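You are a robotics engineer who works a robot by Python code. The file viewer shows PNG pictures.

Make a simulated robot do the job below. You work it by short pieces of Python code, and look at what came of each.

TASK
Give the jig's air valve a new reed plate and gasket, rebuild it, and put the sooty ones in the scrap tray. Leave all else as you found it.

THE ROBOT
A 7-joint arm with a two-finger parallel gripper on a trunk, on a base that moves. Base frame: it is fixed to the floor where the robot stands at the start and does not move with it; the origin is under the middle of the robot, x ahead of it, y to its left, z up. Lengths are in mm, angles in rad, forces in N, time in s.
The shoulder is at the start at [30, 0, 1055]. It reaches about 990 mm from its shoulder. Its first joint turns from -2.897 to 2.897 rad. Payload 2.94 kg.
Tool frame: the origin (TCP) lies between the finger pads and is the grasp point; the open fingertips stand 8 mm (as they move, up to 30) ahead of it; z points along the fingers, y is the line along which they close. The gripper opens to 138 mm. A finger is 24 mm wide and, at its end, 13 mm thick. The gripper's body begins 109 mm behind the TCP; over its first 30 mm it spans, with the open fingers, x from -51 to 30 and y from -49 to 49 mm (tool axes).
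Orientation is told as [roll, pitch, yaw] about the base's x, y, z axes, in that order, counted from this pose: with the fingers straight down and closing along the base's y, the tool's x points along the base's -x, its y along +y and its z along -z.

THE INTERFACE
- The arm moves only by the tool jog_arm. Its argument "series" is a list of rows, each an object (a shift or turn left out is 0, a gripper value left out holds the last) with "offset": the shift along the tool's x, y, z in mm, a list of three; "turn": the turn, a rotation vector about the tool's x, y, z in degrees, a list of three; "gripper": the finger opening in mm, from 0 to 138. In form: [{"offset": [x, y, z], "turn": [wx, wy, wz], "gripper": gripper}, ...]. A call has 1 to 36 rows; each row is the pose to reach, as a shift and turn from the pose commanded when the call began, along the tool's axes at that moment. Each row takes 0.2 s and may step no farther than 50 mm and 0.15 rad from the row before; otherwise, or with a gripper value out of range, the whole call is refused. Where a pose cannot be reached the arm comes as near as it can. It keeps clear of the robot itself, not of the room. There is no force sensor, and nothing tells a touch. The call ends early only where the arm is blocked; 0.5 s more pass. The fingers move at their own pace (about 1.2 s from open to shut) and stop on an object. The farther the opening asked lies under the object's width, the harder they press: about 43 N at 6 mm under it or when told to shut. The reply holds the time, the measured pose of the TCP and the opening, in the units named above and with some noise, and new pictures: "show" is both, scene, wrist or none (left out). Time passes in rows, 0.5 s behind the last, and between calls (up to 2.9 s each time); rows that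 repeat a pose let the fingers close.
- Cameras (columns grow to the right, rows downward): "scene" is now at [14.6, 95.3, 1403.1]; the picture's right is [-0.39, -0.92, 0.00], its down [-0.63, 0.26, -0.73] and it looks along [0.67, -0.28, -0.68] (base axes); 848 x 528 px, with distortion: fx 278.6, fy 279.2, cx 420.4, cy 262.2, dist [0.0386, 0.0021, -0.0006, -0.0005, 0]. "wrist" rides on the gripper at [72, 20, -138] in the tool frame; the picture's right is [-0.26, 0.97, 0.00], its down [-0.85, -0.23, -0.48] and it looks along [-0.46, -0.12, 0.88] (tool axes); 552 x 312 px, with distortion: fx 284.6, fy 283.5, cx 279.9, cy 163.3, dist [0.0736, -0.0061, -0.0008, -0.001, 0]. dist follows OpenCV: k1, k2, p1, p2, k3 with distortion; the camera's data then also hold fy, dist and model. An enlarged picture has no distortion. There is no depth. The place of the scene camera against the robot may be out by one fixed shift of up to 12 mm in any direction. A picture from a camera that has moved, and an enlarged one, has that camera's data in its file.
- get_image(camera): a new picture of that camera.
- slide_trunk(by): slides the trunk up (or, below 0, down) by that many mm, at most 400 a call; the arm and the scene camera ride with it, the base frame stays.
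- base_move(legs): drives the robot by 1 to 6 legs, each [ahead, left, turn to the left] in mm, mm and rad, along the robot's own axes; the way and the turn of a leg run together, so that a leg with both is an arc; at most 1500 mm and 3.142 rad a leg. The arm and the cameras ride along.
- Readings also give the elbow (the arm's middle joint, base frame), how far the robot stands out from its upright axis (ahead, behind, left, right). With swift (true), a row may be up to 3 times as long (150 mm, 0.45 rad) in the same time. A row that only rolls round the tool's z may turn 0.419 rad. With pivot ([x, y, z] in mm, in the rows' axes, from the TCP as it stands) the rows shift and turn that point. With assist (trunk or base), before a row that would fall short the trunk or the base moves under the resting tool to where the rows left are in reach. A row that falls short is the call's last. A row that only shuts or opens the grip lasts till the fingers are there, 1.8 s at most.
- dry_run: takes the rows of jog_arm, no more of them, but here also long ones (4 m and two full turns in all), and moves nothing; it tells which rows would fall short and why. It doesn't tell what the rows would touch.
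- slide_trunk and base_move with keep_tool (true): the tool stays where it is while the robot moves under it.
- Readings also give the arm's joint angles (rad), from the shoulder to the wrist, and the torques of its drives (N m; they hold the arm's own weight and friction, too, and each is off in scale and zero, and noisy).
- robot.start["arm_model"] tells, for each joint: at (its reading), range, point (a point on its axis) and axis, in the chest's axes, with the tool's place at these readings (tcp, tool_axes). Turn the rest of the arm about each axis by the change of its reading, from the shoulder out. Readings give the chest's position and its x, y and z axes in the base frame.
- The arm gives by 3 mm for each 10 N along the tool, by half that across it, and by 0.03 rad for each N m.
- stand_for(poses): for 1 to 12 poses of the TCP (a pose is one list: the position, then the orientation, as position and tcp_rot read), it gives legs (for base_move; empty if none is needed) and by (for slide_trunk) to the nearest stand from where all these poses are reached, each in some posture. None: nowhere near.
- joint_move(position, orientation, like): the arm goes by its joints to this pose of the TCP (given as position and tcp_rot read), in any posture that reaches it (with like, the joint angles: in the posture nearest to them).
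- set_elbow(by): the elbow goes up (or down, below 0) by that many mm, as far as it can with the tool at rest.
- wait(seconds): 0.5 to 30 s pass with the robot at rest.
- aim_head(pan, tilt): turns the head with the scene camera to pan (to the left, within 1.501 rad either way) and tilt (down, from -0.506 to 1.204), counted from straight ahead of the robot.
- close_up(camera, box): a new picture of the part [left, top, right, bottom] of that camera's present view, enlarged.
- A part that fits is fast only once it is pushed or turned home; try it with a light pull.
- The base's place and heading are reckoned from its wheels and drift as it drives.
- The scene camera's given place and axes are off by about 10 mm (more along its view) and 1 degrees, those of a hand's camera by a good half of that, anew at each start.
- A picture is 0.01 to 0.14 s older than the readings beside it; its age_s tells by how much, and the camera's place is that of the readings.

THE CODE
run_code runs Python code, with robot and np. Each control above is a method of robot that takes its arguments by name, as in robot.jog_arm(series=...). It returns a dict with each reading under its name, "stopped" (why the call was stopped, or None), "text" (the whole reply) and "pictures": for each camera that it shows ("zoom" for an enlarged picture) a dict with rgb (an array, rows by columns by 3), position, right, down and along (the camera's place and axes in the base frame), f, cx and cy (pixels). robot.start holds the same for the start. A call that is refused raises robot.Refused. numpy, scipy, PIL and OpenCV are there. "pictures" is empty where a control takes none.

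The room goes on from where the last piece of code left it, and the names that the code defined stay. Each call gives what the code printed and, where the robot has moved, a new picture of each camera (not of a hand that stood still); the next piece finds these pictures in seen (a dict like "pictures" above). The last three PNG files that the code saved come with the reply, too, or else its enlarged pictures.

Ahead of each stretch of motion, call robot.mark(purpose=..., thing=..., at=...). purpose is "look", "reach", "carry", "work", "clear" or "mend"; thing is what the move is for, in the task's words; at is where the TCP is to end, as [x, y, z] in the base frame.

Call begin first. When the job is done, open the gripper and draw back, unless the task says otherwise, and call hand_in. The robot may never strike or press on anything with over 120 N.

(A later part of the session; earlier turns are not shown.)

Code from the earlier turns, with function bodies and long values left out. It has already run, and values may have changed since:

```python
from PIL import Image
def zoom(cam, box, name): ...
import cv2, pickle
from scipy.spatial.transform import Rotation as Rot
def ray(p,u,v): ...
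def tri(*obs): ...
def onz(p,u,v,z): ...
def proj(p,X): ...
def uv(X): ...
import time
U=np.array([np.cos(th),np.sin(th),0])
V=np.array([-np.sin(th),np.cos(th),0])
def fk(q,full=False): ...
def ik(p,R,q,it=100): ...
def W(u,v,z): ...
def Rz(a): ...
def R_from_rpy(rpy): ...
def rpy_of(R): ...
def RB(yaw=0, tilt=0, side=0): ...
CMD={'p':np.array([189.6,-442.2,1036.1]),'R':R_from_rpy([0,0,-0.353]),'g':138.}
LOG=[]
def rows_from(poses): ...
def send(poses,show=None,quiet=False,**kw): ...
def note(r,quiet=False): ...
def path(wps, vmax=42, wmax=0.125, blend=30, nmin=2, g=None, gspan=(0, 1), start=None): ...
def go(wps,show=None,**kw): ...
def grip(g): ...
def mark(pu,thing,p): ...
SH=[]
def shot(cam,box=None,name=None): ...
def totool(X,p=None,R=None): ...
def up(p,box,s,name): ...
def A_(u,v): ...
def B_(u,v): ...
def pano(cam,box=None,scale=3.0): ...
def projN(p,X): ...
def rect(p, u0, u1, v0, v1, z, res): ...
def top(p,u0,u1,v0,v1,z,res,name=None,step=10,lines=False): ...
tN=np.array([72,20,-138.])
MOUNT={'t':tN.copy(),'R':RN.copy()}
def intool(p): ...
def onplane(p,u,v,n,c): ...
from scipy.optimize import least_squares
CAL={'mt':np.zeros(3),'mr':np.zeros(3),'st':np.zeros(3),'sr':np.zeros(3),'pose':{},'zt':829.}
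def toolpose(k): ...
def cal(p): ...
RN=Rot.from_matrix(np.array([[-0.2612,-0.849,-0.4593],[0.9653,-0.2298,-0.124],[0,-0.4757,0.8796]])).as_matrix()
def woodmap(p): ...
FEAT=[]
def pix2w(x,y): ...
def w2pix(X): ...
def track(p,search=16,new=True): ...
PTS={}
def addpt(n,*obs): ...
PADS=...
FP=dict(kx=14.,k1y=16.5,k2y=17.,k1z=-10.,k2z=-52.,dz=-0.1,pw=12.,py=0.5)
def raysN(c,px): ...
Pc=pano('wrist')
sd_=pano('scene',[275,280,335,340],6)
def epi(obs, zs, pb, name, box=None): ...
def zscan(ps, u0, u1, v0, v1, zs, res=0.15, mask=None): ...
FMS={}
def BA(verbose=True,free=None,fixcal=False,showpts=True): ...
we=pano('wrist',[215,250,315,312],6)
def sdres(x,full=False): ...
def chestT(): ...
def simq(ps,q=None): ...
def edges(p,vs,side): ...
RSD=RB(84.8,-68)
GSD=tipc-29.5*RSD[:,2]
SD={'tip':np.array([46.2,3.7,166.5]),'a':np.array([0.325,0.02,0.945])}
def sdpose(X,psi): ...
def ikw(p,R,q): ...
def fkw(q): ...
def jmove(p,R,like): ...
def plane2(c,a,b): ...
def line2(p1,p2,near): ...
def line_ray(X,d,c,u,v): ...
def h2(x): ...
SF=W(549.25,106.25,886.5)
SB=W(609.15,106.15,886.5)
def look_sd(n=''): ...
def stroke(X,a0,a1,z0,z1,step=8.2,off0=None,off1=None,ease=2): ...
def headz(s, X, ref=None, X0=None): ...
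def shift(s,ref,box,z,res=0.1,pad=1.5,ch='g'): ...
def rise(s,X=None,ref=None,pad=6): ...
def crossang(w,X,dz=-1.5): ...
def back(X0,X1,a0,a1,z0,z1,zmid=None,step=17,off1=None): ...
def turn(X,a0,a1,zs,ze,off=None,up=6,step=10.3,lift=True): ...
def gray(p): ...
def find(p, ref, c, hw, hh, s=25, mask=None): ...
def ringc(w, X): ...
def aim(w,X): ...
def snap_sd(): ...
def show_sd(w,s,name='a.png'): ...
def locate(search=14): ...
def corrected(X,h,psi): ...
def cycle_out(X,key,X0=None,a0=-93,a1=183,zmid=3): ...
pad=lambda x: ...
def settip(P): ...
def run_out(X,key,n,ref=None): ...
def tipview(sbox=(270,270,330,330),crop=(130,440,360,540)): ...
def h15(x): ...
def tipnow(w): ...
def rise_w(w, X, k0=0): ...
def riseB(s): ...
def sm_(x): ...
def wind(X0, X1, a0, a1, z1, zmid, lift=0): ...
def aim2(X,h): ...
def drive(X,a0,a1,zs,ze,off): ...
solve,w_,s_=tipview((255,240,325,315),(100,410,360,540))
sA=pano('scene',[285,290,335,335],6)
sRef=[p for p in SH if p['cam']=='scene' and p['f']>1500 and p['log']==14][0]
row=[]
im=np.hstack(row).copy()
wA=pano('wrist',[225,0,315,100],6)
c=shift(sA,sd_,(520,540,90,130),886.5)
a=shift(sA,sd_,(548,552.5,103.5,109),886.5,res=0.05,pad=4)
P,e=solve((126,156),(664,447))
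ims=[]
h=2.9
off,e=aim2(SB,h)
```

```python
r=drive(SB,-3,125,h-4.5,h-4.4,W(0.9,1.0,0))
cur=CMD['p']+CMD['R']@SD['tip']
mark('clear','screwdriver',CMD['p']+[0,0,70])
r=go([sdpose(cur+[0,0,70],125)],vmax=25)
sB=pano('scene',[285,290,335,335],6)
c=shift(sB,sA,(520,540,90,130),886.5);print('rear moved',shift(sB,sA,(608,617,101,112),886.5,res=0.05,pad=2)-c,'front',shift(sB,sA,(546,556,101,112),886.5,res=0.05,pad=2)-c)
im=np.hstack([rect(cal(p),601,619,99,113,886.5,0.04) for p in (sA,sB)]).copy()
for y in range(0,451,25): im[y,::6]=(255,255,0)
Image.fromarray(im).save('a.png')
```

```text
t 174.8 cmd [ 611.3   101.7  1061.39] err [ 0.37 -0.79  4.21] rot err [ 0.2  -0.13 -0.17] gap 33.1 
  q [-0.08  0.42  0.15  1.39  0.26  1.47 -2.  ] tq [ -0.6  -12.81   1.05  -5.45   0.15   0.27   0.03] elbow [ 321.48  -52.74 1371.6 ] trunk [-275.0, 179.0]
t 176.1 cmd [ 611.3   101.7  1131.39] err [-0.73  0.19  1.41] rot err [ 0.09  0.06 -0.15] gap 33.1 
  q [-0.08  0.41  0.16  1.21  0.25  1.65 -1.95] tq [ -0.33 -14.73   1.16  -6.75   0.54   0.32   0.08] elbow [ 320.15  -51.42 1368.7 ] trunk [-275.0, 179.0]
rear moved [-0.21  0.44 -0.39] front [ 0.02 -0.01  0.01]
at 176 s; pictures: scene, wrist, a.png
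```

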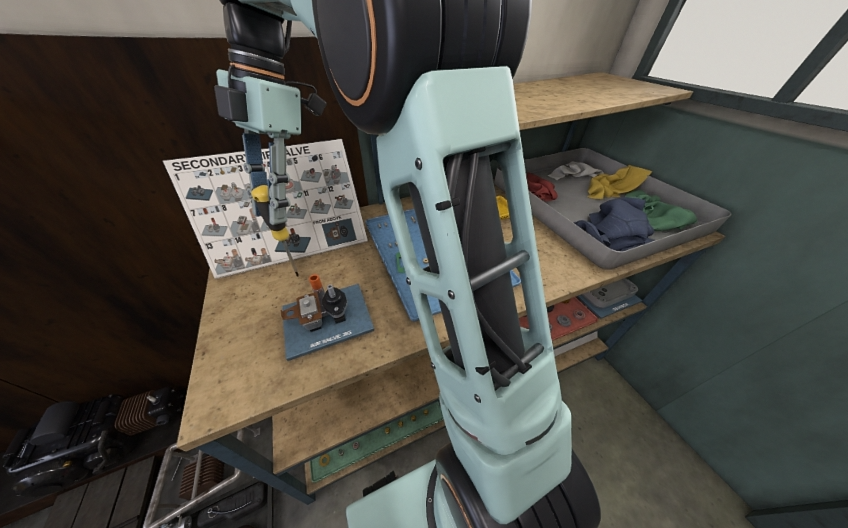

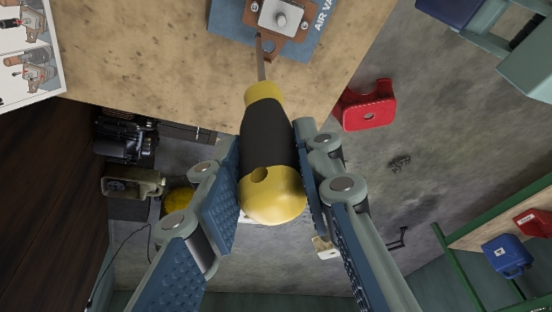

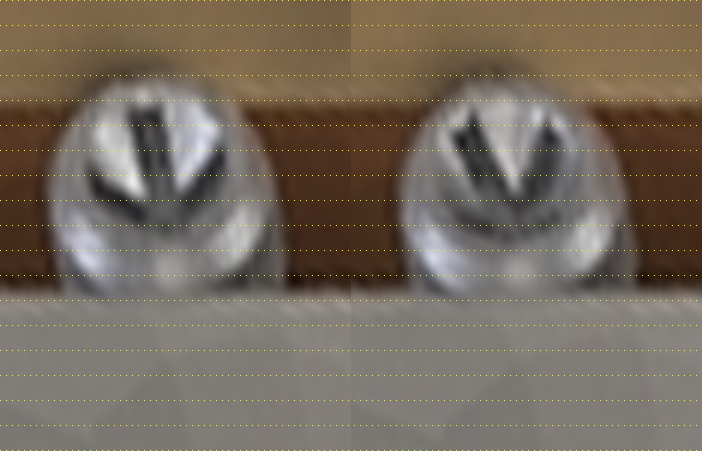

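```python
PSD=GSD+W(2.0,1.0,-2.0)
wps=[sdpose(W(600,20,985),108),(W(630,-130,1075),RB(92,-15)),(W(680,-225,960),RB(85,-58)),(PSD+[0,0,40],RSD),(PSD+[0,0,6],RSD)]
ps=path(wps,blend=60,wmax=0.14);print(len(ps));print(np.array([uv(p+R@SD['tip']) for p,R,g in ps])[::2]);q=simq(ps);print(q[-1])
for qq in q[::4]: print('elbow',uv(fkw(qq[:7])[2][3]),'wrist',uv(fkw(qq[:7])[2][5]))
```

```text
17
[[ 608.35   96.69  958.39]
 [ 603.43   34.5   974.97]
 [ 616.31  -74.43  955.76]
 [ 629.25 -175.1   934.57]
 [ 640.08 -261.31  921.24]
 [ 652.33 -330.99  914.23]
 [ 665.4  -387.96  904.1 ]
 [ 675.81 -410.14  873.34]
 [ 677.03 -411.57  839.98]]
[-0.34  1.08 -0.3   1.4  -0.92  1.27 -0.76  0.    0.  ]
elbow [ 314.65  -56.35 1373.51] wrist [ 658.81   13.37 1391.72]
elbow [ 271.25  -73.39 1393.54] wrist [ 622.82  -70.75 1399.4 ]
elbow [ 297.6   -55.58 1382.02] wrist [ 640.17  -39.65 1304.35]
elbow [ 399.75   -3.75 1301.45] wrist [ 696.8    -0.22 1113.33]
elbow [ 461.07   28.61 1196.93] wrist [715.83  12.85 955.08]
at 176 s; pictures: none, as the robot has not moved
```

```python
mark('carry','screwdriver',PSD)
r=send(ps+[(PSD+[0,0,2],RSD,None),(PSD,RSD,None)])
locate(10);tp,tR=toolpose(len(LOG)-1);print('fingertip corner',uv(tp+tR@[-12,0,29.5]),'tip',uv(tp+tR@SD['tip']))
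s=pano('scene',[380,220,490,275],6);Image.fromarray(s['rgb']).save('a.png')
```

```text
t 180.4 cmd [ 692.58 -236.26  846.85] err [-0.04 -0.47  0.75] rot err [0.31 0.14 0.02] gap 33.1 
  q [-0.35  1.09 -0.31  1.4  -0.91  1.26 -0.77] tq [  0.22 -19.2   -3.88  -4.02  -1.34   1.44  -0.05] elbow [ 461.37   31.02 1193.9 ] trunk [-275.0, 179.0]
fingertip corner [ 690.55 -258.81  824.8 ] tip [ 677.23 -411.41  833.49]
at 180 s; pictures: scene, wrist, a.png
```

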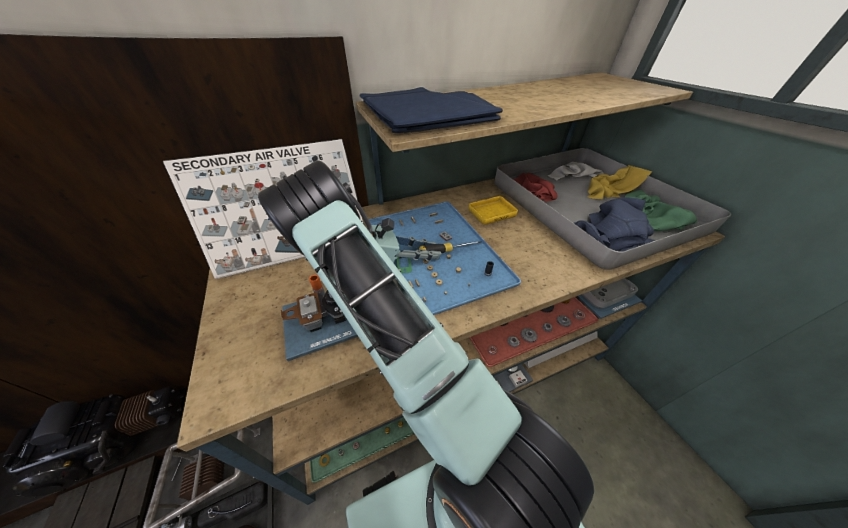

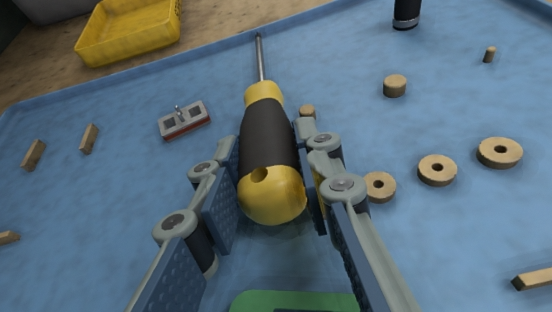

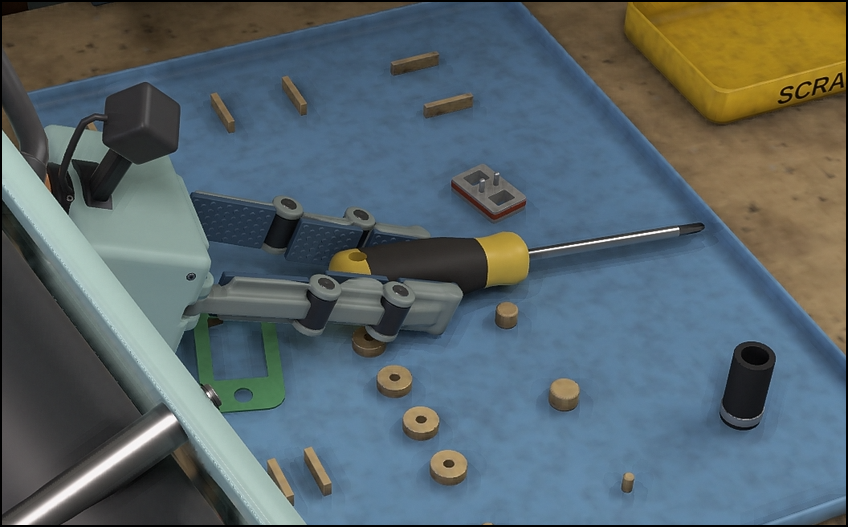

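```python
def ztip(gap): return 30-(63.4-np.sqrt(63.4**2-(gap/2-21)**2))
mark('clear','screwdriver',PSD+[0,0,60])
p1=PSD+[0,0,-0.8]
ps=[(p1,RSD,None),(p1,RSD,46)]+path([(PSD+[0,0,60],RSD)],start=(p1,RSD),vmax=30)
r=send(ps,quiet=True);a=shot('wrist',[150,40,400,312])
GF=W(543.4,106.25,912.5)
wps=[(W(630,-130,975),RB(115,-28)),(W(548,80,985),RB(172,0)),(GF+[0,0,40],RB(180)),(GF+[0,0,14],RB(180))]
ps=path(wps,blend=45,wmax=0.14,g=17,gspan=(0.15,1));q=simq(ps);print(len(ps),q[-1])
mark('reach','front screw',GF)
r=send(ps)
Pk=pano('wrist');print(track(Pk,search=12));inf=BA(free=[len(LOG)-1],fixcal=True,showpts=False)
wk2=pano('wrist',[225,85,325,185],6);sk2=pano('scene',[275,280,345,345],6)
Image.fromarray(wk2['rgb']).save('a.png');Image.fromarray(cv2.resize(sk2['rgb'][100:420,250:570],None,fx=2,fy=2,interpolation=cv2.INTER_CUBIC)).save('b.png');Image.fromarray(a['rgb']).save('c.png')
```

```text
18 [-0.16  0.32  0.3   1.93 -0.12  0.91 -2.62  0.    0.  ]
t 186.3 cmd [543.4  106.25 926.5 ] err [-1.85 -0.66 -0.4 ] rot err [-0.01  0.31 -0.06] gap 16.9 
  q [-0.15  0.32  0.31  1.94 -0.12  0.91 -2.62] tq [ -0.22 -12.81   1.01  -5.58  -0.04   0.05   0.06] elbow [ 282.42  -38.66 1387.4 ] trunk [-275.0, 179.0]
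(98, 12)
 pose 42 [-1.58 -2.04  0.36] [0.02 0.26 0.  ]
at 186 s; pictures: scene, wrist, a.png, b.png, c.png
```

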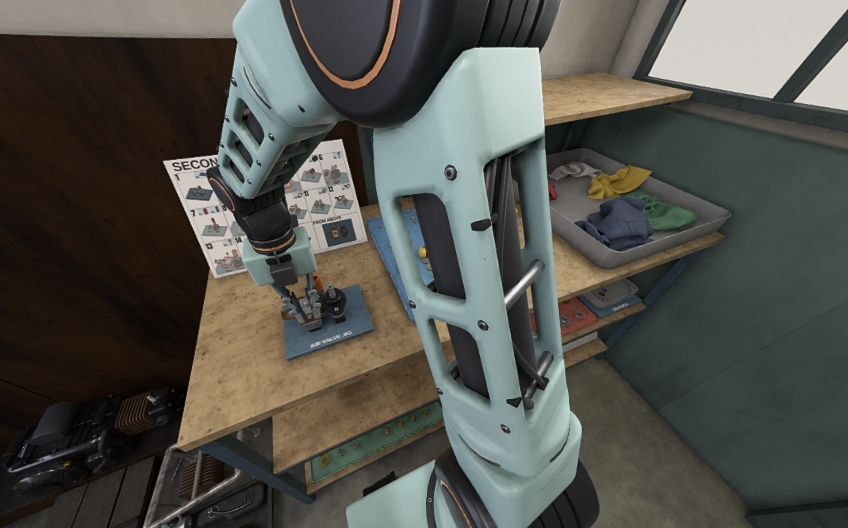

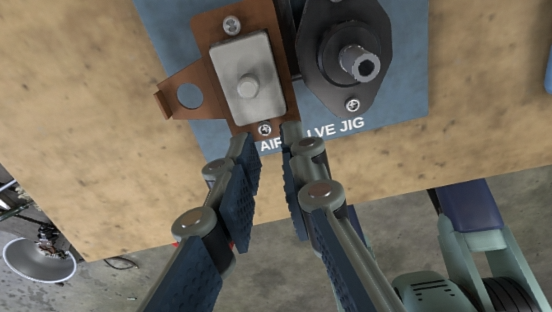

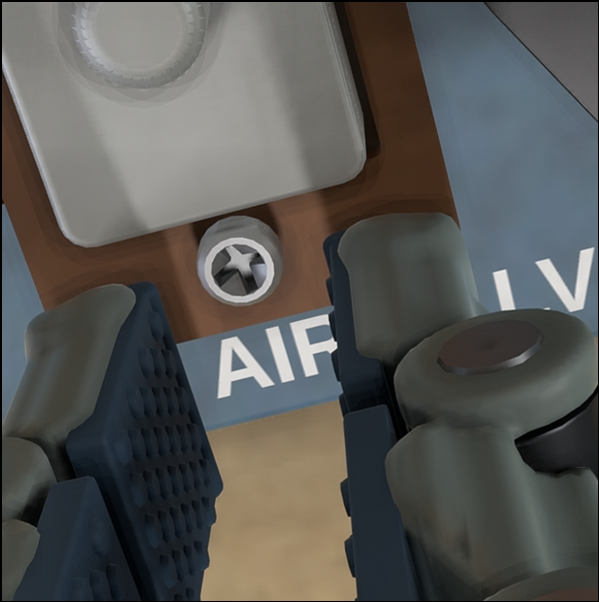

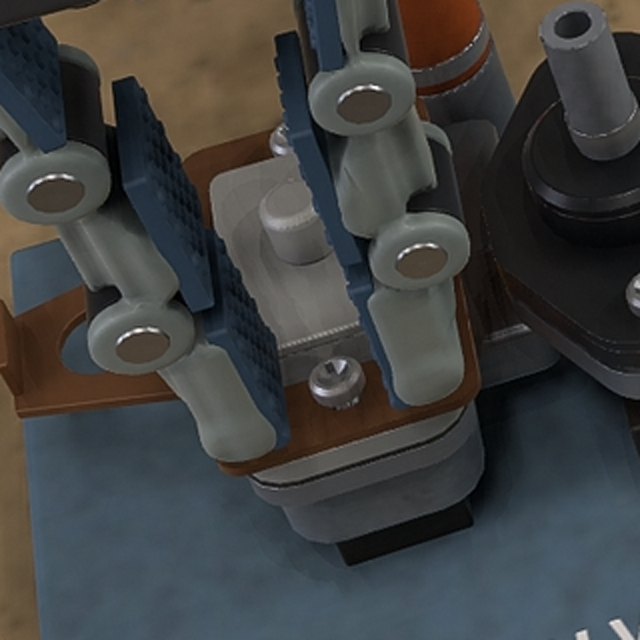

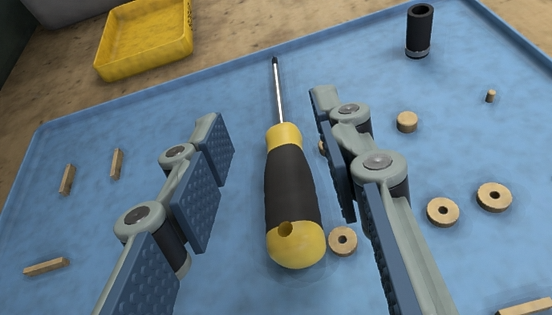

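```python
import types
K=len(LOG)-1
def s2(u,v): return 250+h2(u),100+h2(v)
def disc(p,c,ref,rc,hw=50,hh=32):
    k=np.array([ (c[0]-p['cx'])/p['f']*ref['f']+ref['cx'],0]) if c is not None else None
    d,cc=find(p,ref,rc,hw,hh,s=25);x=np.array(np.round(rc))+d+(np.array(rc)-np.round(rc))
    return (x-[ref['cx'],ref['cy']])/ref['f']*p['f']+[p['cx'],p['cy']],cc
obs={}
for n,sd,rc in [('k1',1,(907,426)),('k1',-1,(626,494)),('k2',1,(948,571)),('k2',-1,(552,658))]:
    x,cc=disc(Pk,None,Pc,rc,40,26);print(n,sd,x,cc);obs[(n,sd)]=x
FMS[(K,'k1')]=[(Pk,*obs[('k1',1)],1),(Pk,*obs[('k1',-1)],-1),(sk2,*s2(142,344),-1),(sk2,*s2(421,259),1)]
FMS[(K,'k2')]=[(Pk,*obs[('k2',1)],1),(Pk,*obs[('k2',-1)],-1),(sk2,*s2(56,193),-1),(sk2,*s2(364,102),1)]
def BA(verbose=True,free=None,fixcal=False,showpts=True):
    feats=[F for F in FEAT if len(F['obs'])>=2];byimg={}
    if fixcal: feats=[F for F in feats if any(SH[s]['log'] in free for s in F['obs'])]
    for i,F in enumerate(feats):
        for s,px in F['obs'].items(): byimg.setdefault(s,[]).append((i,px))
    byimg={s:(np.array([a for a,b in l]),raysN(SH[s],[b for a,b in l])) for s,l in byimg.items()}
    pobs={n:{s:raysN(SH[s],[px])[0] for s,px in o.items()} for n,o in PTS.items() if len(o)>=2}
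    fobs={k:[(p['id'],raysN(p,[(u,v)])[0],sd) for p,u,v,sd in l] for k,l in FMS.items()}
    ids=set(byimg)|{s for o in pobs.values() for s in o}|{f[0] for l in fobs.values() for f in l}
    st=sorted({SH[s]['log'] for s in ids if SH[s]['cam']=='wrist'}|{k[0] for k in FMS})
    if free is not None: st=list(free)
    for k in st:
        if k not in CAL['pose']:
            tp,tR=toolpose(k);CAL['pose'][k]=np.r_[tp-LOG[k]['p'],Rot.from_matrix(tR@LOG[k]['R'].T).as_rotvec()]
    g0=np.r_[CAL['mt'],CAL['mr']*300,CAL['st'],CAL['sr']*300,CAL['zt'],FP['kx'],FP['py']]
    sc=np.array([1,1,1,300,300,300.]);x0=np.concatenate(([] if fixcal else [g0])+[CAL['pose'][k]*sc for k in st])
    def setx(x):
        if fixcal: x=np.r_[g0,x]
        CAL['mt'],CAL['mr'],CAL['st'],CAL['sr'],CAL['zt']=x[0:3].copy(),x[3:6]/300,x[6:9].copy(),x[9:12]/300,x[12]
        MOUNT['t']=tN+CAL['mt'];MOUNT['R']=Rot.from_rotvec(CAL['mr']).as_matrix()@RN;FP['kx'],FP['py']=x[13:15]
        for i,k in enumerate(st): CAL['pose'][k]=x[15+6*i:21+6*i]/sc
    info={}
    def sig(s): return (0.25/SH[s]['f']+ 0.0002)*(1 if SH[s]['cam']=='wrist' else 1.3)
    def res(x):
        setx(x);C={}
        for s in ids:
            c=cal(SH[s]);C[s]=(c['position'],np.array([c['right'],c['down'],c['along']]).T)
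        def rp(s,X,d):
            q=(X-C[s][0])@C[s][1];return ((q[...,:2]/q[...,2:]-d[...,:2])/sig(s)).ravel()
        acc=np.zeros((len(feats),3));ws=np.zeros(len(feats));out={}
        for s,(ix,d) in byimg.items():
            D=d@C[s][1].T;t=(CAL['zt']-C[s][0][2])/D[:,2];w=1/(sig(s)*t)**2;acc[ix]+=(C[s][0]+D*t[:,None])*w[:,None];ws[ix]+=w
        X=acc/ws[:,None];info['X']=X
        for s,(ix,d) in byimg.items(): out['img%d'%s]=rp(s,X[ix],d)
        for n,o in pobs.items():
            A=np.zeros((3,3));b=np.zeros(3)
            for s,d in o.items():
                D=C[s][1]@d;D/=np.linalg.norm(D);M=(np.eye(3)-np.outer(D,D))*(1 if SH[s]['cam']=='wrist' else 0.3)*min(1,SH[s]['f']/800)**2;A+=M;b+=M@C[s][0]
            P=np.linalg.solve(A,b);info[n]=P;out[n]=np.concatenate([rp(s,P,d) for s,d in o.items()])*0.5
        e=[]
        for (k,n),l in fobs.items():
            tp,tR=toolpose(k);A=np.zeros((3,3));b=np.zeros(3);ms=[]
            for s,d,sd in l:
                o=tR.T@(C[s][0]-tp);m=np.array([np.sign(o[0]),sd,1.]);ms.append(m);D=m*(tR.T@C[s][1]@d);D/=np.linalg.norm(D);M=(np.eye(3)-np.outer(D,D))*(1 if SH[s]['cam']=='wrist' else 0.1);A+=M;b+=M@(m*o)
            yz=np.linalg.solve(A[1:,1:],b[1:]-A[1:,0]*FP['kx']);info[(k,n)]=yz
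            for (s,d,sd),m in zip(l,ms): e.append(rp(s,tp+tR@(m*np.r_[FP['kx'],yz]),d)*0.4)
        out['knuckle']=np.concatenate(e)
        out['pads']=np.array([(onplane(intool(p),u,v,[0,1,0],-LOG[p['log']]['gap']/2-FP['py']+(0.45 if i<2 else -0.45))[0]-sx*11.6)/0.6 for i,(p,u,v,sx) in enumerate(PADS)])
        out['prior']=np.r_[CAL['mt']/6,CAL['mr']/0.012,CAL['st']/12,CAL['sr']/0.02,(FP['py']-0.5)/0.5]
        e=[]
        for k in st:
            L=LOG[k];d=CAL['pose'][k];w=L.get('load',1)
            e+= [d[:3]/(1.5*w),d[3:]/(0.005*w),(d[:3]-(L['pm']-L['p']))/0.6,(d[3:]-Rot.from_matrix(L['Rm']@L['R'].T).as_rotvec())/0.0012]
        out['pose']=np.concatenate(e);info['out']=out
        return np.concatenate(list(out.values()))
    so=least_squares(res,x0,loss='soft_l1',f_scale=2,max_nfev=12);res(so.x)
    if not fixcal:
        for F,X in zip(feats,info['X']): F['X']=X
        for F in FEAT:
            if len(F['obs'])==1:
                s,px=next(iter(F['obs'].items()));F['X']=onz(cal(SH[s]),*px,CAL['zt'])
    if verbose:
        if not fixcal:
            sd=np.sqrt(np.diag(np.linalg.pinv(so.jac.T@so.jac)))
            print('mount',MOUNT['t'],'+-',sd[:3],np.degrees(CAL['mr']),'scene',CAL['st'],np.degrees(CAL['sr']),'table %.2f +- %.2f'%(CAL['zt'],sd[12]),'kx %.2f py %.2f'%(FP['kx'],FP['py']))
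            print({k:round(float(np.sqrt(np.mean(v**2))),2) for k,v in info['out'].items() if np.sqrt(np.mean(v**2))>0.55})
            print({k:info[k] for k in fobs if k[1]=='k1'})
        for k in st[-2:]: print(' pose',k,uv(CAL['pose'][k][:3]),np.degrees(CAL['pose'][k][3:]))
        if showpts:
            for n in pobs: print(' ',n,uv(info[n]),end=';')
            print()
    return info
t0=time.time();inf=BA();print(time.time()-t0)
tp,tR=toolpose(K)
for n,p,u,v,x in [('scene L',sk2,*s2(237,461),-11.5),('scene R',sk2,*s2(428,405),-11.5),('wrist +',wk2,400,213,11.5),('wrist -',wk2,75,288,11.5),('wrist pad-',wk2,150,283,11.5),('scene pad',sk2,*s2(284,447),-11.5)]:
    print(n,totool(onplane(cal(p),u,v,tR[:,0],tR[:,0]@tp+x),tp,tR))
X,e=tri((cal(wk2),238.5,270),(cal(sk2),*s2(336,373)));print('screw',uv(X),e,totool(X,tp,tR))
```

```text
k1 1 [902.76 435.48] 0.3485835790634155
k1 -1 [629.11 515.1 ] 0.09972599893808365
k2 1 [942.84 572.72] 0.755865752696991
k2 -1 [554.88 657.83] 0.47006598114967346
mount [  68.86   23.75 -129.7 ] +- [0.15 0.09 0.33] [-0.28  0.06 -0.19] scene [  2.98  -0.47 -14.75] [0.34 0.61 0.07] table 819.63 +- 0.36 kx 13.07 py 0.77
{'img137': 0.6, 'img59': 0.73, 'img87': 0.63, 'img2': 0.78, 'hose': 1.35, 'screwF': 0.65, 'screwR': 0.89, 'hole': 0.68, 'gh2': 0.61, 'screwB': 0.92, 'knuckle': 1.45, 'prior': 0.62, 'pose': 0.73}
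{(2, 'k1'): array([34.1 , -7.63]), (1, 'k1'): array([39.19, -7.72]), (3, 'k1'): array([22.78, -8.59]), (7, 'k1'): array([39.93, -7.75]), (42, 'k1'): array([ 21.86, -12.87])}
 pose 40 [0.11 0.04 0.19] [0.32 0.12 0.04]
 pose 42 [-1.51 -1.75  0.32] [0.02 0.26 0.  ]
  hose [578.7  106.62 933.31];  screwF [549.44 106.57 886.77];  screwR [549.4   50.65 886.1 ];  hole [579.4  145.5  883.03];  ring1 [ 581.03 -219.04  829.14];  ring2 [ 611.03 -218.92  829.08];  ring3 [ 640.95 -219.04  829.32];  ring4 [ 670.8  -218.94  829.45];  bigpeg [ 600.95 -289.22  831.34];  sdtip [ 673.31 -410.09  829.01];  gh1 [ 660.51 -149.12  826.4 ];  gh2 [ 717.89 -164.57  833.59];  hose2 [ 559.94 -361.18  863.15];  screwB [609.33 106.31 886.61];
14.866932153701782
scene L [-11.5  -17.89  28.96]
scene R [-11.5   13.92  30.01]
wrist + [11.5  16.38 30.32]
wrist - [ 11.5  -17.57  32.56]
wrist pad- [11.5  -9.2  28.52]
scene pad [-11.5  -10.14  29.16]
screw [549.22 105.86 889.94] [0.2, 0.2] [ 7.49 -1.41 36.85]
at 186 s; pictures: none, as the robot has not moved
```

```python
FMS[(K,'k1')]=[(wk2,490,346.5,1),(sk2,*s2(142,344),-1),(sk2,*s2(421,259),1)]
FMS[(K,'k2')]=[(Pk,*obs[('k2',1)],1),(sk2,*s2(56,193),-1),(sk2,*s2(364,102),1)]
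inf=BA(showpts=False)
tp,tR=toolpose(K)
X,e=tri((cal(wk2),238.5,270),(cal(sk2),*s2(336,373)));print('screw',uv(X),e,totool(X,tp,tR),uv(onz(cal(wk2),238.5,270,889.7)))
print(uv(inf['screwF']),uv(inf['screwB']),uv(inf['ring1']),uv(inf['ring2']))
Xs=onz(cal(wk2),238.5,270,889.7)
want=W(Xs@U-5.7,Xs@V,912.9);GF=CMD['p']+(want-tp)+[0,0,0];print(uv(GF))
ps=path([(GF+[0,0,5],RB(180)),(GF,RB(180))],vmax=6,blend=3)+[(GF,RB(180),0)]
r=send(ps);K_GF=len(LOG)-1
def pair(wbox=(235,95,310,170),sbox=(275,280,345,345),crop=(170,400,300,530),name='a.png',k=2):
    w=pano('wrist',list(wbox),6);s=pano('scene',list(sbox),6);y0,y1,x0,x1=crop
    b=cv2.resize(s['rgb'][y0:y1,x0:x1],None,fx=k,fy=k,interpolation=cv2.INTER_CUBIC);a=w['rgb']
    Hh=max(a.shape[0],b.shape[0]);pad=lambda x:np.pad(x,((0,Hh-x.shape[0]),(0,0),(0,0)))
    if name: Image.fromarray(np.hstack([pad(a),pad(b)])).save(name)
    wd_=a.shape[1]
    return w,s,(lambda u,v:(x0+(u-wd_+.5)/k-.5,y0+(v+.5)/k-.5))
locate(8);wF0,sF0,_=pair();tp,tR=toolpose(K_GF);print('tcp',uv(tp))
```

```text
mount [  68.74   23.69 -129.75] +- [0.14 0.09 0.33] [-0.28  0.07 -0.2 ] scene [  2.95  -0.63 -14.75] [0.34 0.61 0.09] table 819.72 +- 0.35 kx 13.04 py 0.73
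{'img137': 0.6, 'img59': 0.73, 'img87': 0.63, 'img2': 0.78, 'hose': 1.35, 'screwF': 0.65, 'screwR': 0.89, 'hole': 0.68, 'gh2': 0.61, 'screwB': 0.91, 'prior': 0.62, 'pose': 0.73}
{(2, 'k1'): array([34.06, -7.84]), (1, 'k1'): array([39.15, -7.89]), (3, 'k1'): array([22.75, -8.8 ]), (7, 'k1'): array([39.86, -7.98]), (42, 'k1'): array([22.27, -8.82])}
 pose 40 [ 0.13 -0.    0.32] [0.31 0.13 0.04]
 pose 42 [-1.4  -1.8   0.35] [0.02 0.26 0.  ]
screw [549.2  105.84 890.01] [0.22, 0.22] [ 7.37 -1.43 36.81] [549.07 106.1  889.7 ]
[549.41 106.53 886.85] [609.3  106.29 886.7 ] [ 581.07 -219.02  829.22] [ 611.06 -218.89  829.16]
[544.77 107.9  912.55]
t 188.0 cmd [544.77 107.9  912.55] err [-0.53 -0.36  1.65] rot err [-0.08  0.27 -0.12] gap 9.1 
  q [-0.16  0.35  0.31  1.94 -0.13  0.88 -2.61] tq [ -0.28 -13.04   1.31  -5.18   0.02   0.     0.02] elbow [ 293.03  -35.93 1384.1 ] trunk [-275.0, 179.0]
tcp [544.02 106.78 912.99]
at 188 s; pictures: scene, wrist, a.png
```

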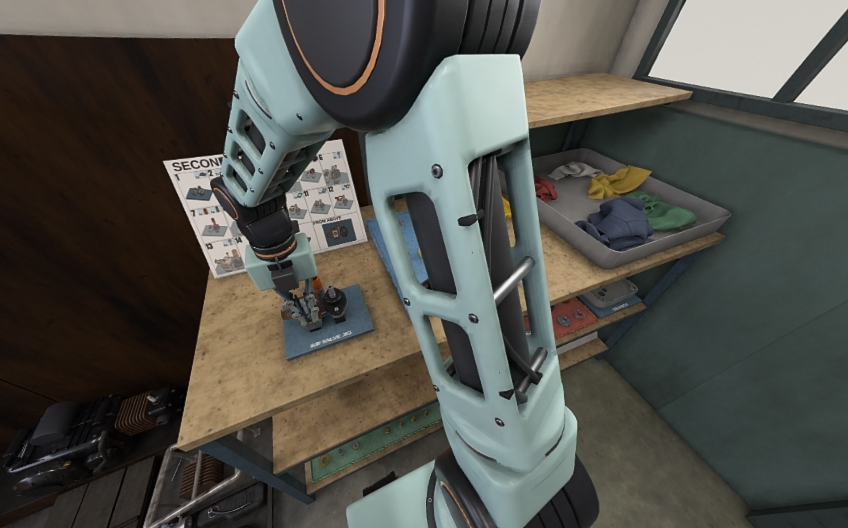

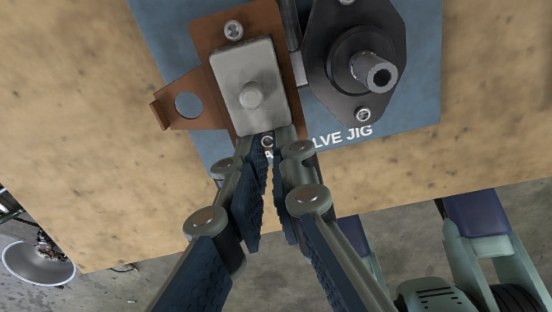

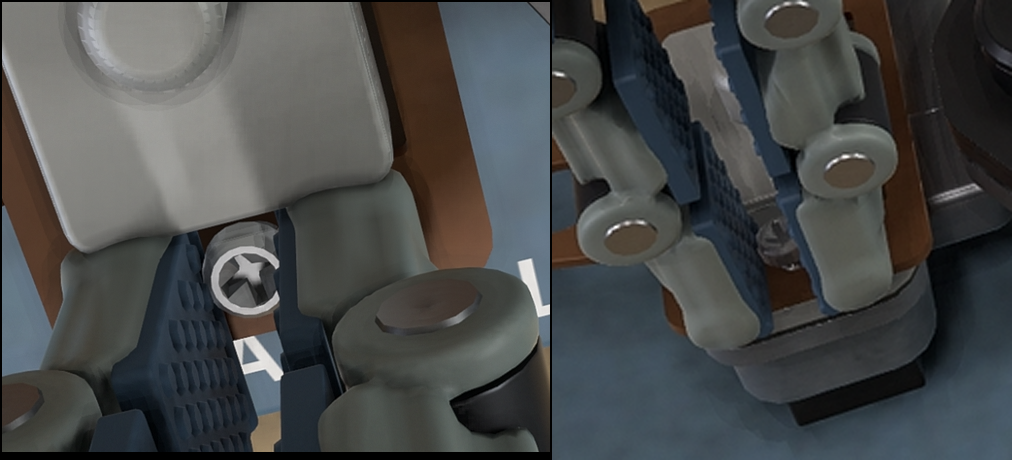

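```python
mark('carry','front screw',W(581,-219,870))
r=go([(GF+[0,0,32],RB(180))],vmax=8)
locate(8);wF1,sF1,f=pair(wbox=(230,80,310,160),crop=(120,400,280,530));tp,tR=toolpose(len(LOG)-1);print('tcp',uv(tp))
```

```text
t 189.5 cmd [544.77 107.9  944.55] err [-1.17  0.79  1.15] rot err [ 0.03  0.23 -0.12] gap 9.1 
  q [-0.14  0.3   0.32  1.9  -0.11  0.96 -2.62] tq [  0.18 -11.94   1.28  -5.96  -0.07   0.14  -0.01] elbow [ 277.63  -38.39 1391.3 ] trunk [-275.0, 179.0]
tcp [544.13 107.59 945.71]
at 190 s; pictures: scene, wrist, a.png
```

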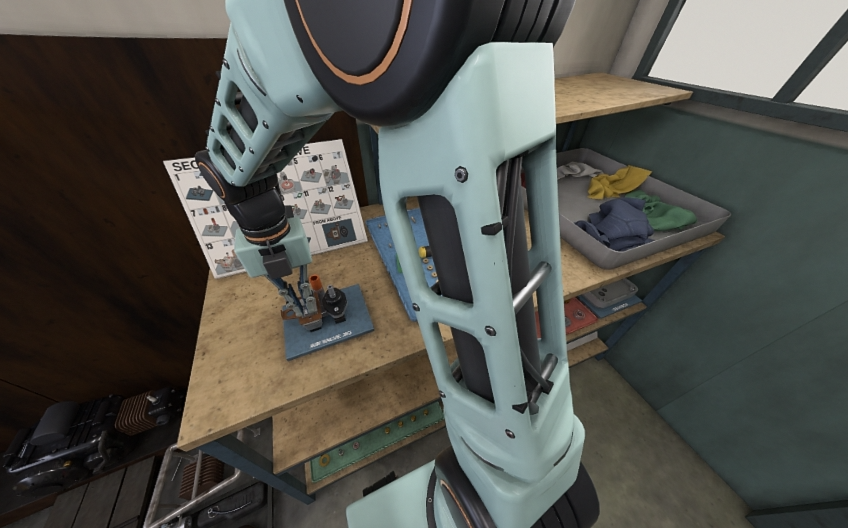

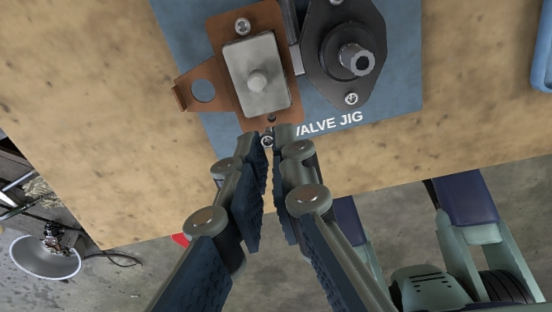

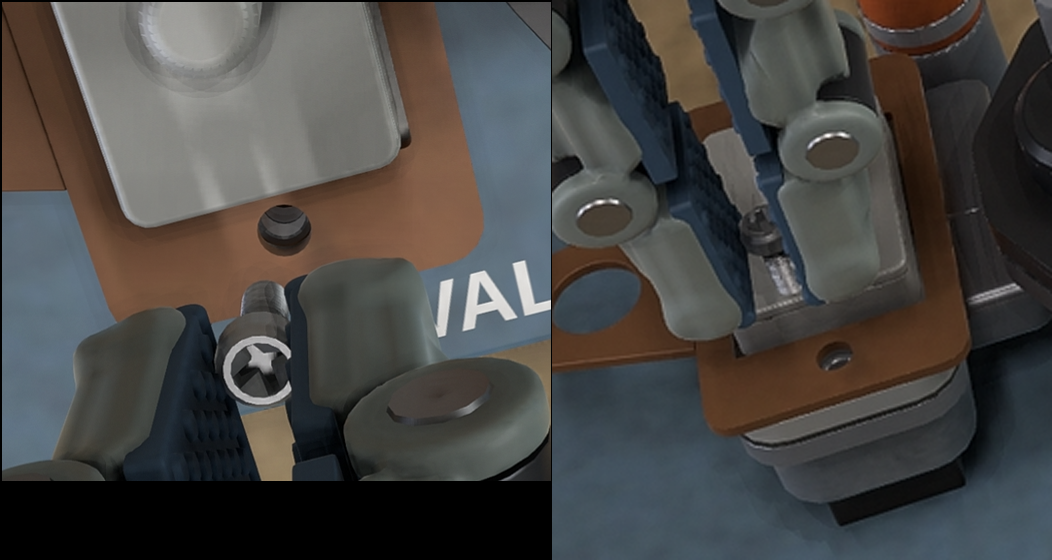

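```python
X,e=tri((cal(wF1),258,370),(cal(sF1),*f(762,220)));print('head top',totool(X,tp,tR),e)
X,e=tri((cal(wF1),265.5,302),(cal(sF1),*f(789,288)));print('end',totool(X,tp,tR),e)
c=intool(wF1)
for z in (36,38,40,42): print(z,onz(c,265.5,302,z),np.linalg.norm(onz(c,242,302,z)-onz(c,289,302,z)))
print('ring',[onz(c,258,370,z) for z in (23,24)],'before',onz(intool(wF0),246,284,23.3))
print('bracket hole',uv(onz(cal(wF1),284.5,230.5,883)),np.linalg.norm(onz(cal(wF1),258,230.5,883)-onz(cal(wF1),311,230.5,883)))
print('holder hole',np.linalg.norm(onz(cal(we),253,147,829.2)-onz(cal(we),286,147,829.2)))
Image.fromarray(np.hstack([cv2.resize(wF1['rgb'][260:420,200:320],None,fx=3,fy=3,interpolation=cv2.INTER_CUBIC),cv2.resize(sF1['rgb'][205:285,360:420],None,fx=6,fy=6,interpolation=cv2.INTER_CUBIC)])).save('a.png')
```

```text
head top [ 5.48 -0.19 22.15] [0.01, 0.01]
end [ 5.06 -0.46 40.79] [0.29, 0.29]
36 [ 6.87  0.51 36.  ] 4.860954958120077
38 [ 6.13  0.23 38.  ] 4.919610014452242
40 [ 5.38 -0.05 40.  ] 4.978265070784408
42 [ 4.63 -0.33 42.  ] 5.036920127116574
ring [array([ 5.12, -0.33, 23.  ]), array([ 4.7 , -0.49, 24.  ])] before [ 4.62 -0.47 23.3 ]
bracket hole [548.88 106.16 883.  ] 6.233164807398962
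holder hole 5.219913260747207
at 190 s; pictures: a.png
```

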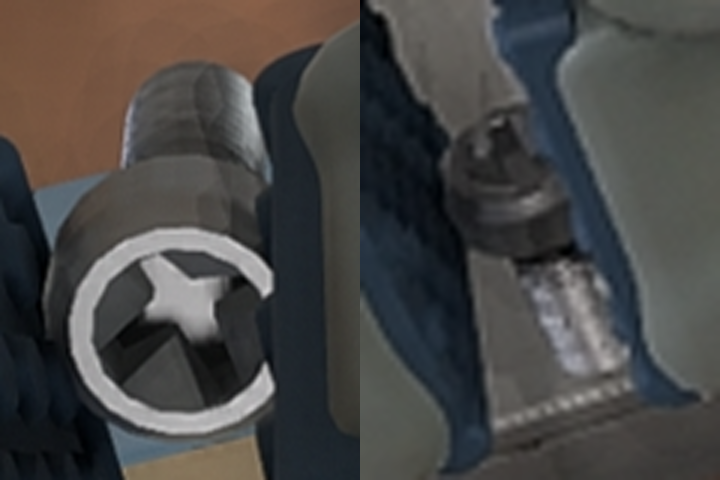

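```python
R1=W(581.07,-219.0,829.2);R2=W(611.06,-218.9,829.2)
SC=np.array([5.15,-0.1,40.8])
def at(X,R,t): return X-R@t
Rr=RB(90)
wps=[(W(540,70,985),RB(170)),(W(560,-170,950),RB(105)),(at(R1+[0,0,30],Rr,SC),Rr),(at(R1+[0,0,3],Rr,SC),Rr)]
ps=path(wps[:3],blend=40,wmax=0.14)[:-1];ps+=path([wps[3]],start=ps[-1][:2],vmax=12)
r=send(ps)
def overlay(w,pts,box=None,k=3,name='a.png',circles=()):
    c=cal(w);x0,y0,x1,y1=box or (0,0,w['rgb'].shape[1],w['rgb'].shape[0])
    im=cv2.resize(w['rgb'][y0:y1,x0:x1],None,fx=k,fy=k,interpolation=cv2.INTER_CUBIC)
    T=lambda X:(projN(c,X)-[x0,y0]+.5)*k-.5
    for X in pts: cv2.circle(im,tuple(np.round(T(X)).astype(int).tolist()),2,(255,0,0),-1)
    for X,rad,col in circles:
        an=np.linspace(0,2*np.pi,25)[:-1]
        for q in T(X+rad*np.c_[np.cos(an),np.sin(an),0*an]): cv2.circle(im,tuple(np.round(q*8).astype(int).tolist()),8,col,-1,cv2.LINE_AA,3)
    if name: Image.fromarray(im).save(name)
    return im
locate(10);tp,tR=toolpose(len(LOG)-1);w=pano('wrist',[235,95,310,165],6);E=tp+tR@SC;print('end',uv(E-R1))
im=overlay(w,[],(130,60,380,330),circles=[(R1,2.6,(255,0,0)),(R1,8.5,(255,0,0)),(E,2.5,(0,255,0))])
```

```text
t 193.4 cmd [ 580.97 -213.85  873.  ] err [-2.29 -0.41  1.1 ] rot err [0.2  0.05 0.1 ] gap 9.1 
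  q [ 0.22  0.44 -0.12  1.9   0.08  0.8  -1.96] tq [ -0.15 -14.27  -0.27  -4.88  -0.16   0.     0.05] elbow [ 321.1  -116.28 1365.7 ] trunk [-275.0, 179.0]
end [-2.12 -0.16  3.97]
at 193 s; pictures: scene, wrist, a.png
```

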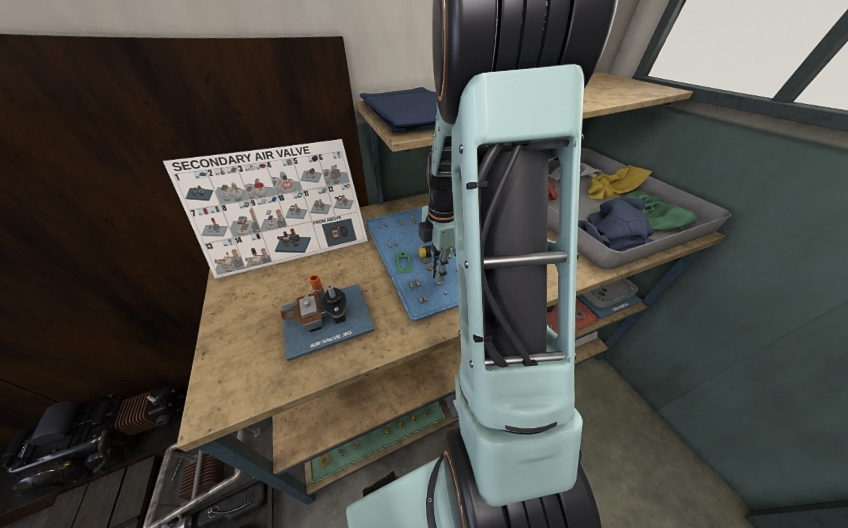

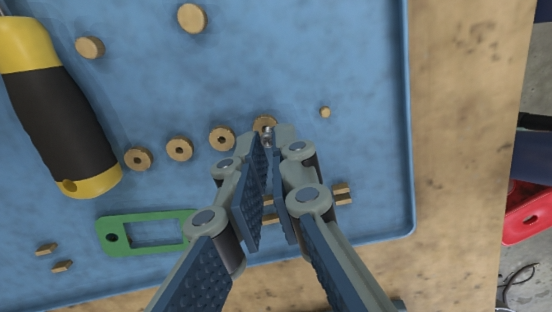

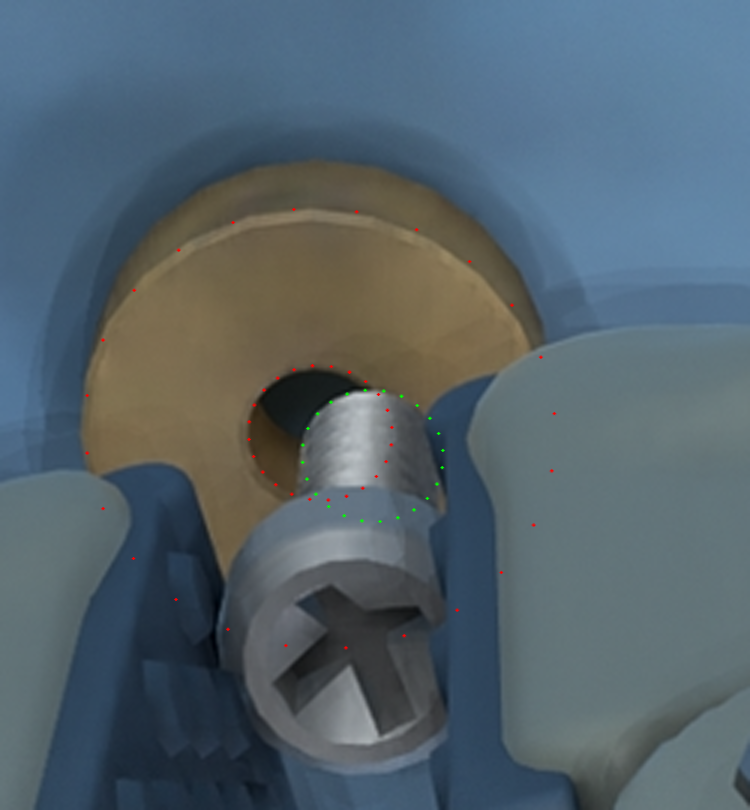

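```python
def nudge(d,rows=2,g=None,R=None):
    p0=CMD['p'].copy();R=CMD['R'] if R is None else R
    return send([(p0+np.array(d)*sm_((i+1)/rows) if rows>2 else p0+np.array(d)*(i+1)/rows,R,g) for i in range(rows)])
def where(t,target):
    locate(8);tp,tR=toolpose(len(LOG)-1);E=tp+tR@t;print('  off target',uv(E-target));return E
r=nudge(R1+[0,0,1.0]-E)
E=where(SC,R1)
w=pano('wrist',[235,95,310,165],6);im=overlay(w,[],(180,120,330,290),circles=[(R1,2.6,(255,0,0)),(E,2.5,(0,255,0))])
```

```text
t 194.2 cmd [ 583.09 -213.69  870.03] err [-1.66 -0.83  2.17] rot err [ 0.16 -0.06  0.22] gap 9.1 
  q [ 0.22  0.45 -0.12  1.9   0.08  0.8  -1.96] tq [ -0.06 -13.85  -0.29  -5.58  -0.05   0.1    0.01] elbow [ 325.8  -110.82 1364.1 ] trunk [-275.0, 179.0]
  off target [ 0.69 -0.23  1.82]
at 194 s; pictures: scene, wrist, a.png
```

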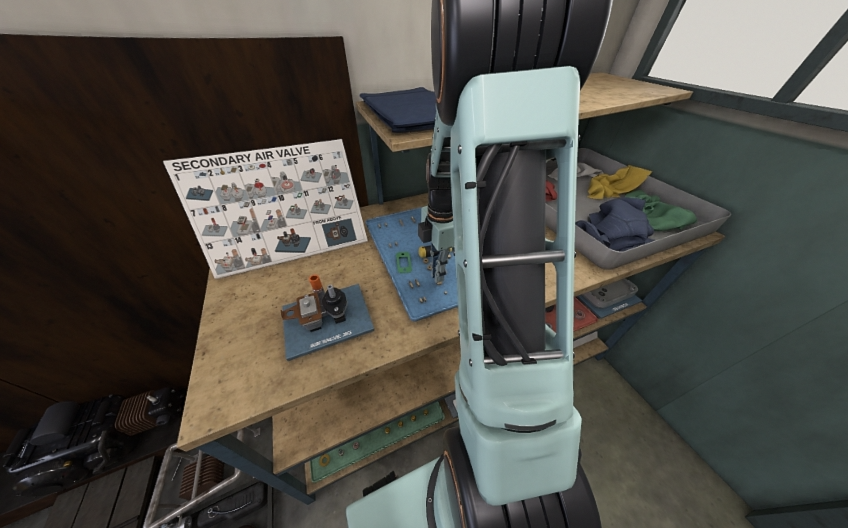

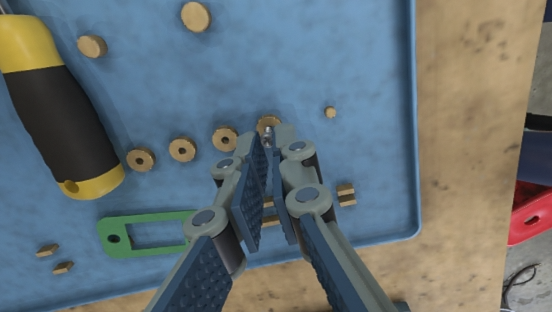

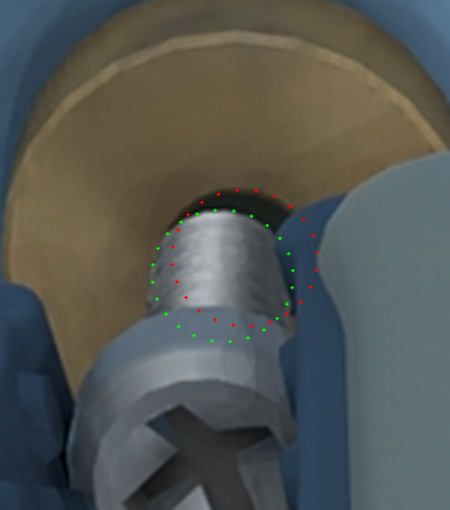

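```python
def rest(sec=0.5,quiet=False):
    r=robot.wait(seconds=sec);note(r,quiet);return r
rest(1.0);E=where(SC,R1)
```

```text
t 195.2 cmd [ 583.09 -213.69  870.03] err [-1.53 -0.89  2.07] rot err [0.2  0.05 0.22] gap 9.1 
  q [ 0.22  0.45 -0.12  1.9   0.08  0.8  -1.96] tq [ -0.05 -14.42  -0.47  -5.17  -0.09   0.11   0.03] elbow [ 325.8  -110.82 1364.1 ] trunk [-275.0, 179.0]
  off target [ 0.97 -0.29  1.8 ]
at 195 s; pictures: scene, wrist, 671_zoom.png, 672_zoom.png, 673_zoom.png
```

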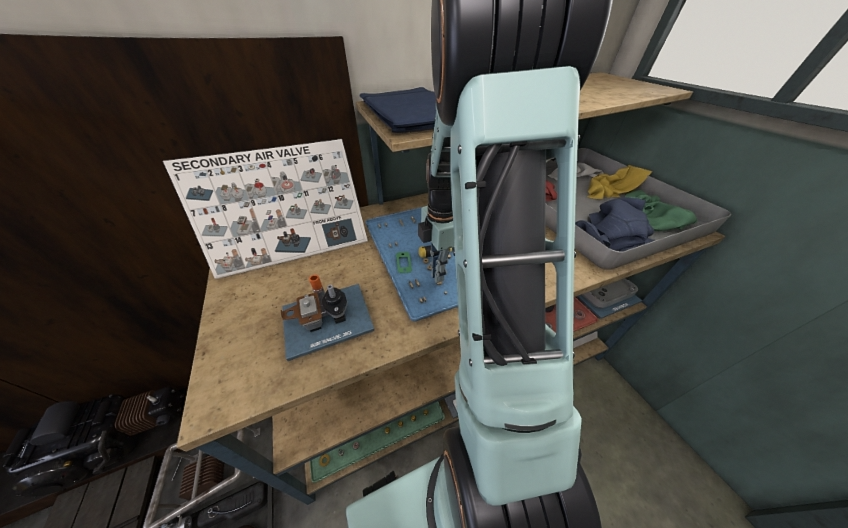

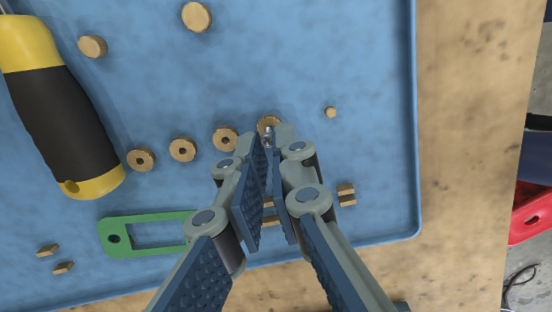

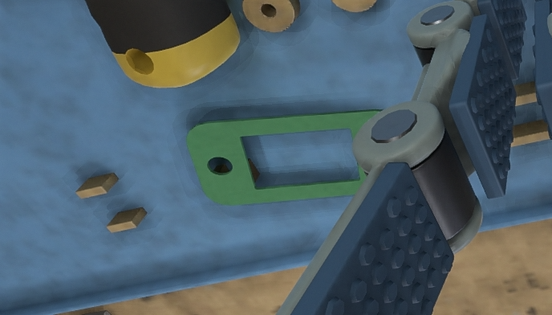

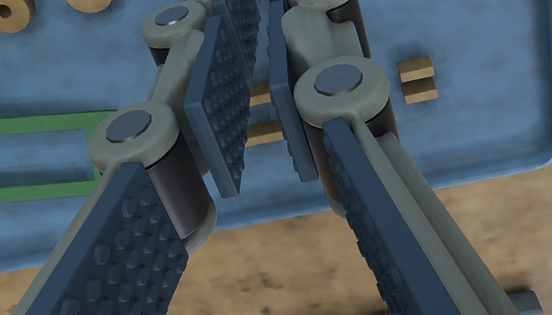

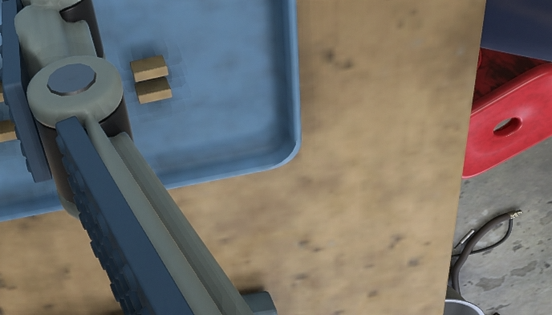

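```python
r=nudge(W(-0.95,0.3,-1.0))
E=where(SC,R1)
w=pano('wrist',[235,95,310,165],6);im=overlay(w,[],(180,120,330,290),k=2,circles=[(R1,2.6,(255,0,0)),(E,2.5,(0,255,0))])
```

```text
t 195.7 cmd [ 582.14 -213.39  869.03] err [-1.05 -1.36  2.17] rot err [0.2  0.05 0.22] gap 9.1 
  q [ 0.22  0.46 -0.12  1.9   0.08  0.8  -1.96] tq [  0.08 -14.15  -0.26  -4.96  -0.08  -0.06   0.02] elbow [ 327.11 -115.24 1364.3 ] trunk [-275.0, 179.0]
  off target [ 0.88 -0.26  0.84]
at 196 s; pictures: scene, wrist, a.png
```

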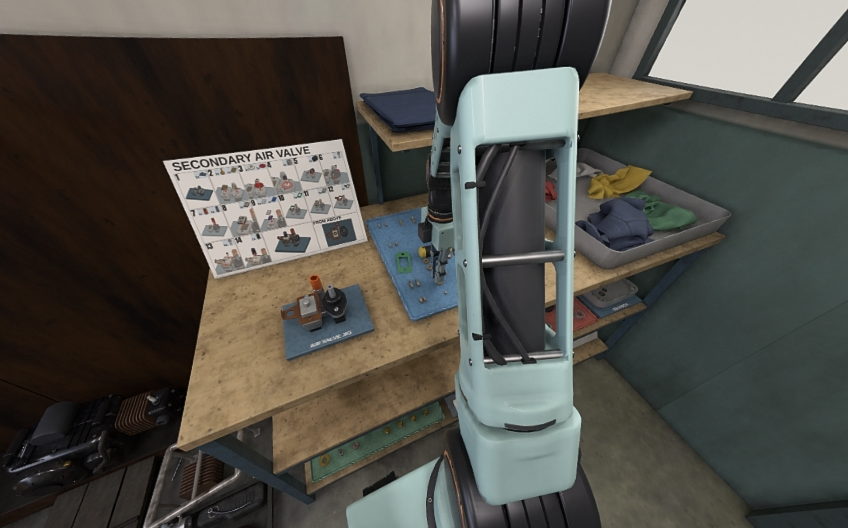

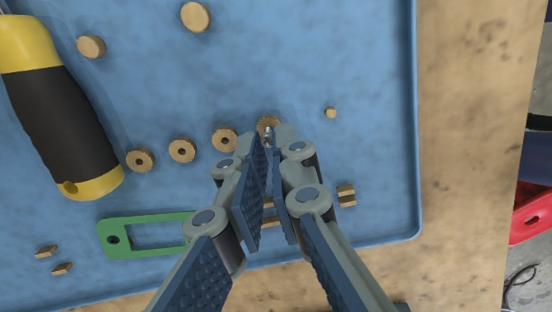

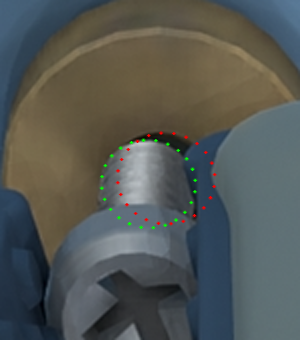

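```python
r=nudge(W(-0.85,0.35,-0.3))
E=where(SC,R1)
w=pano('wrist',[235,95,310,165],6);im=overlay(w,[],(180,120,330,290),k=2,circles=[(R1,2.6,(255,0,0)),(E,2.5,(0,255,0))])
```

```text
t 196.3 cmd [ 581.29 -213.04  868.73] err [-0.38 -0.07  0.77] rot err [0.2  0.05 0.22] gap 9.1 
  q [ 0.22  0.46 -0.12  1.9   0.08  0.79 -1.96] tq [  0.03 -13.85  -0.3   -4.82  -0.11  -0.03   0.02] elbow [ 327.74 -115.22 1362.  ] trunk [-275.0, 179.0]
  off target [-0.19  0.18 -0.39]
at 196 s; pictures: scene, wrist, a.png
```

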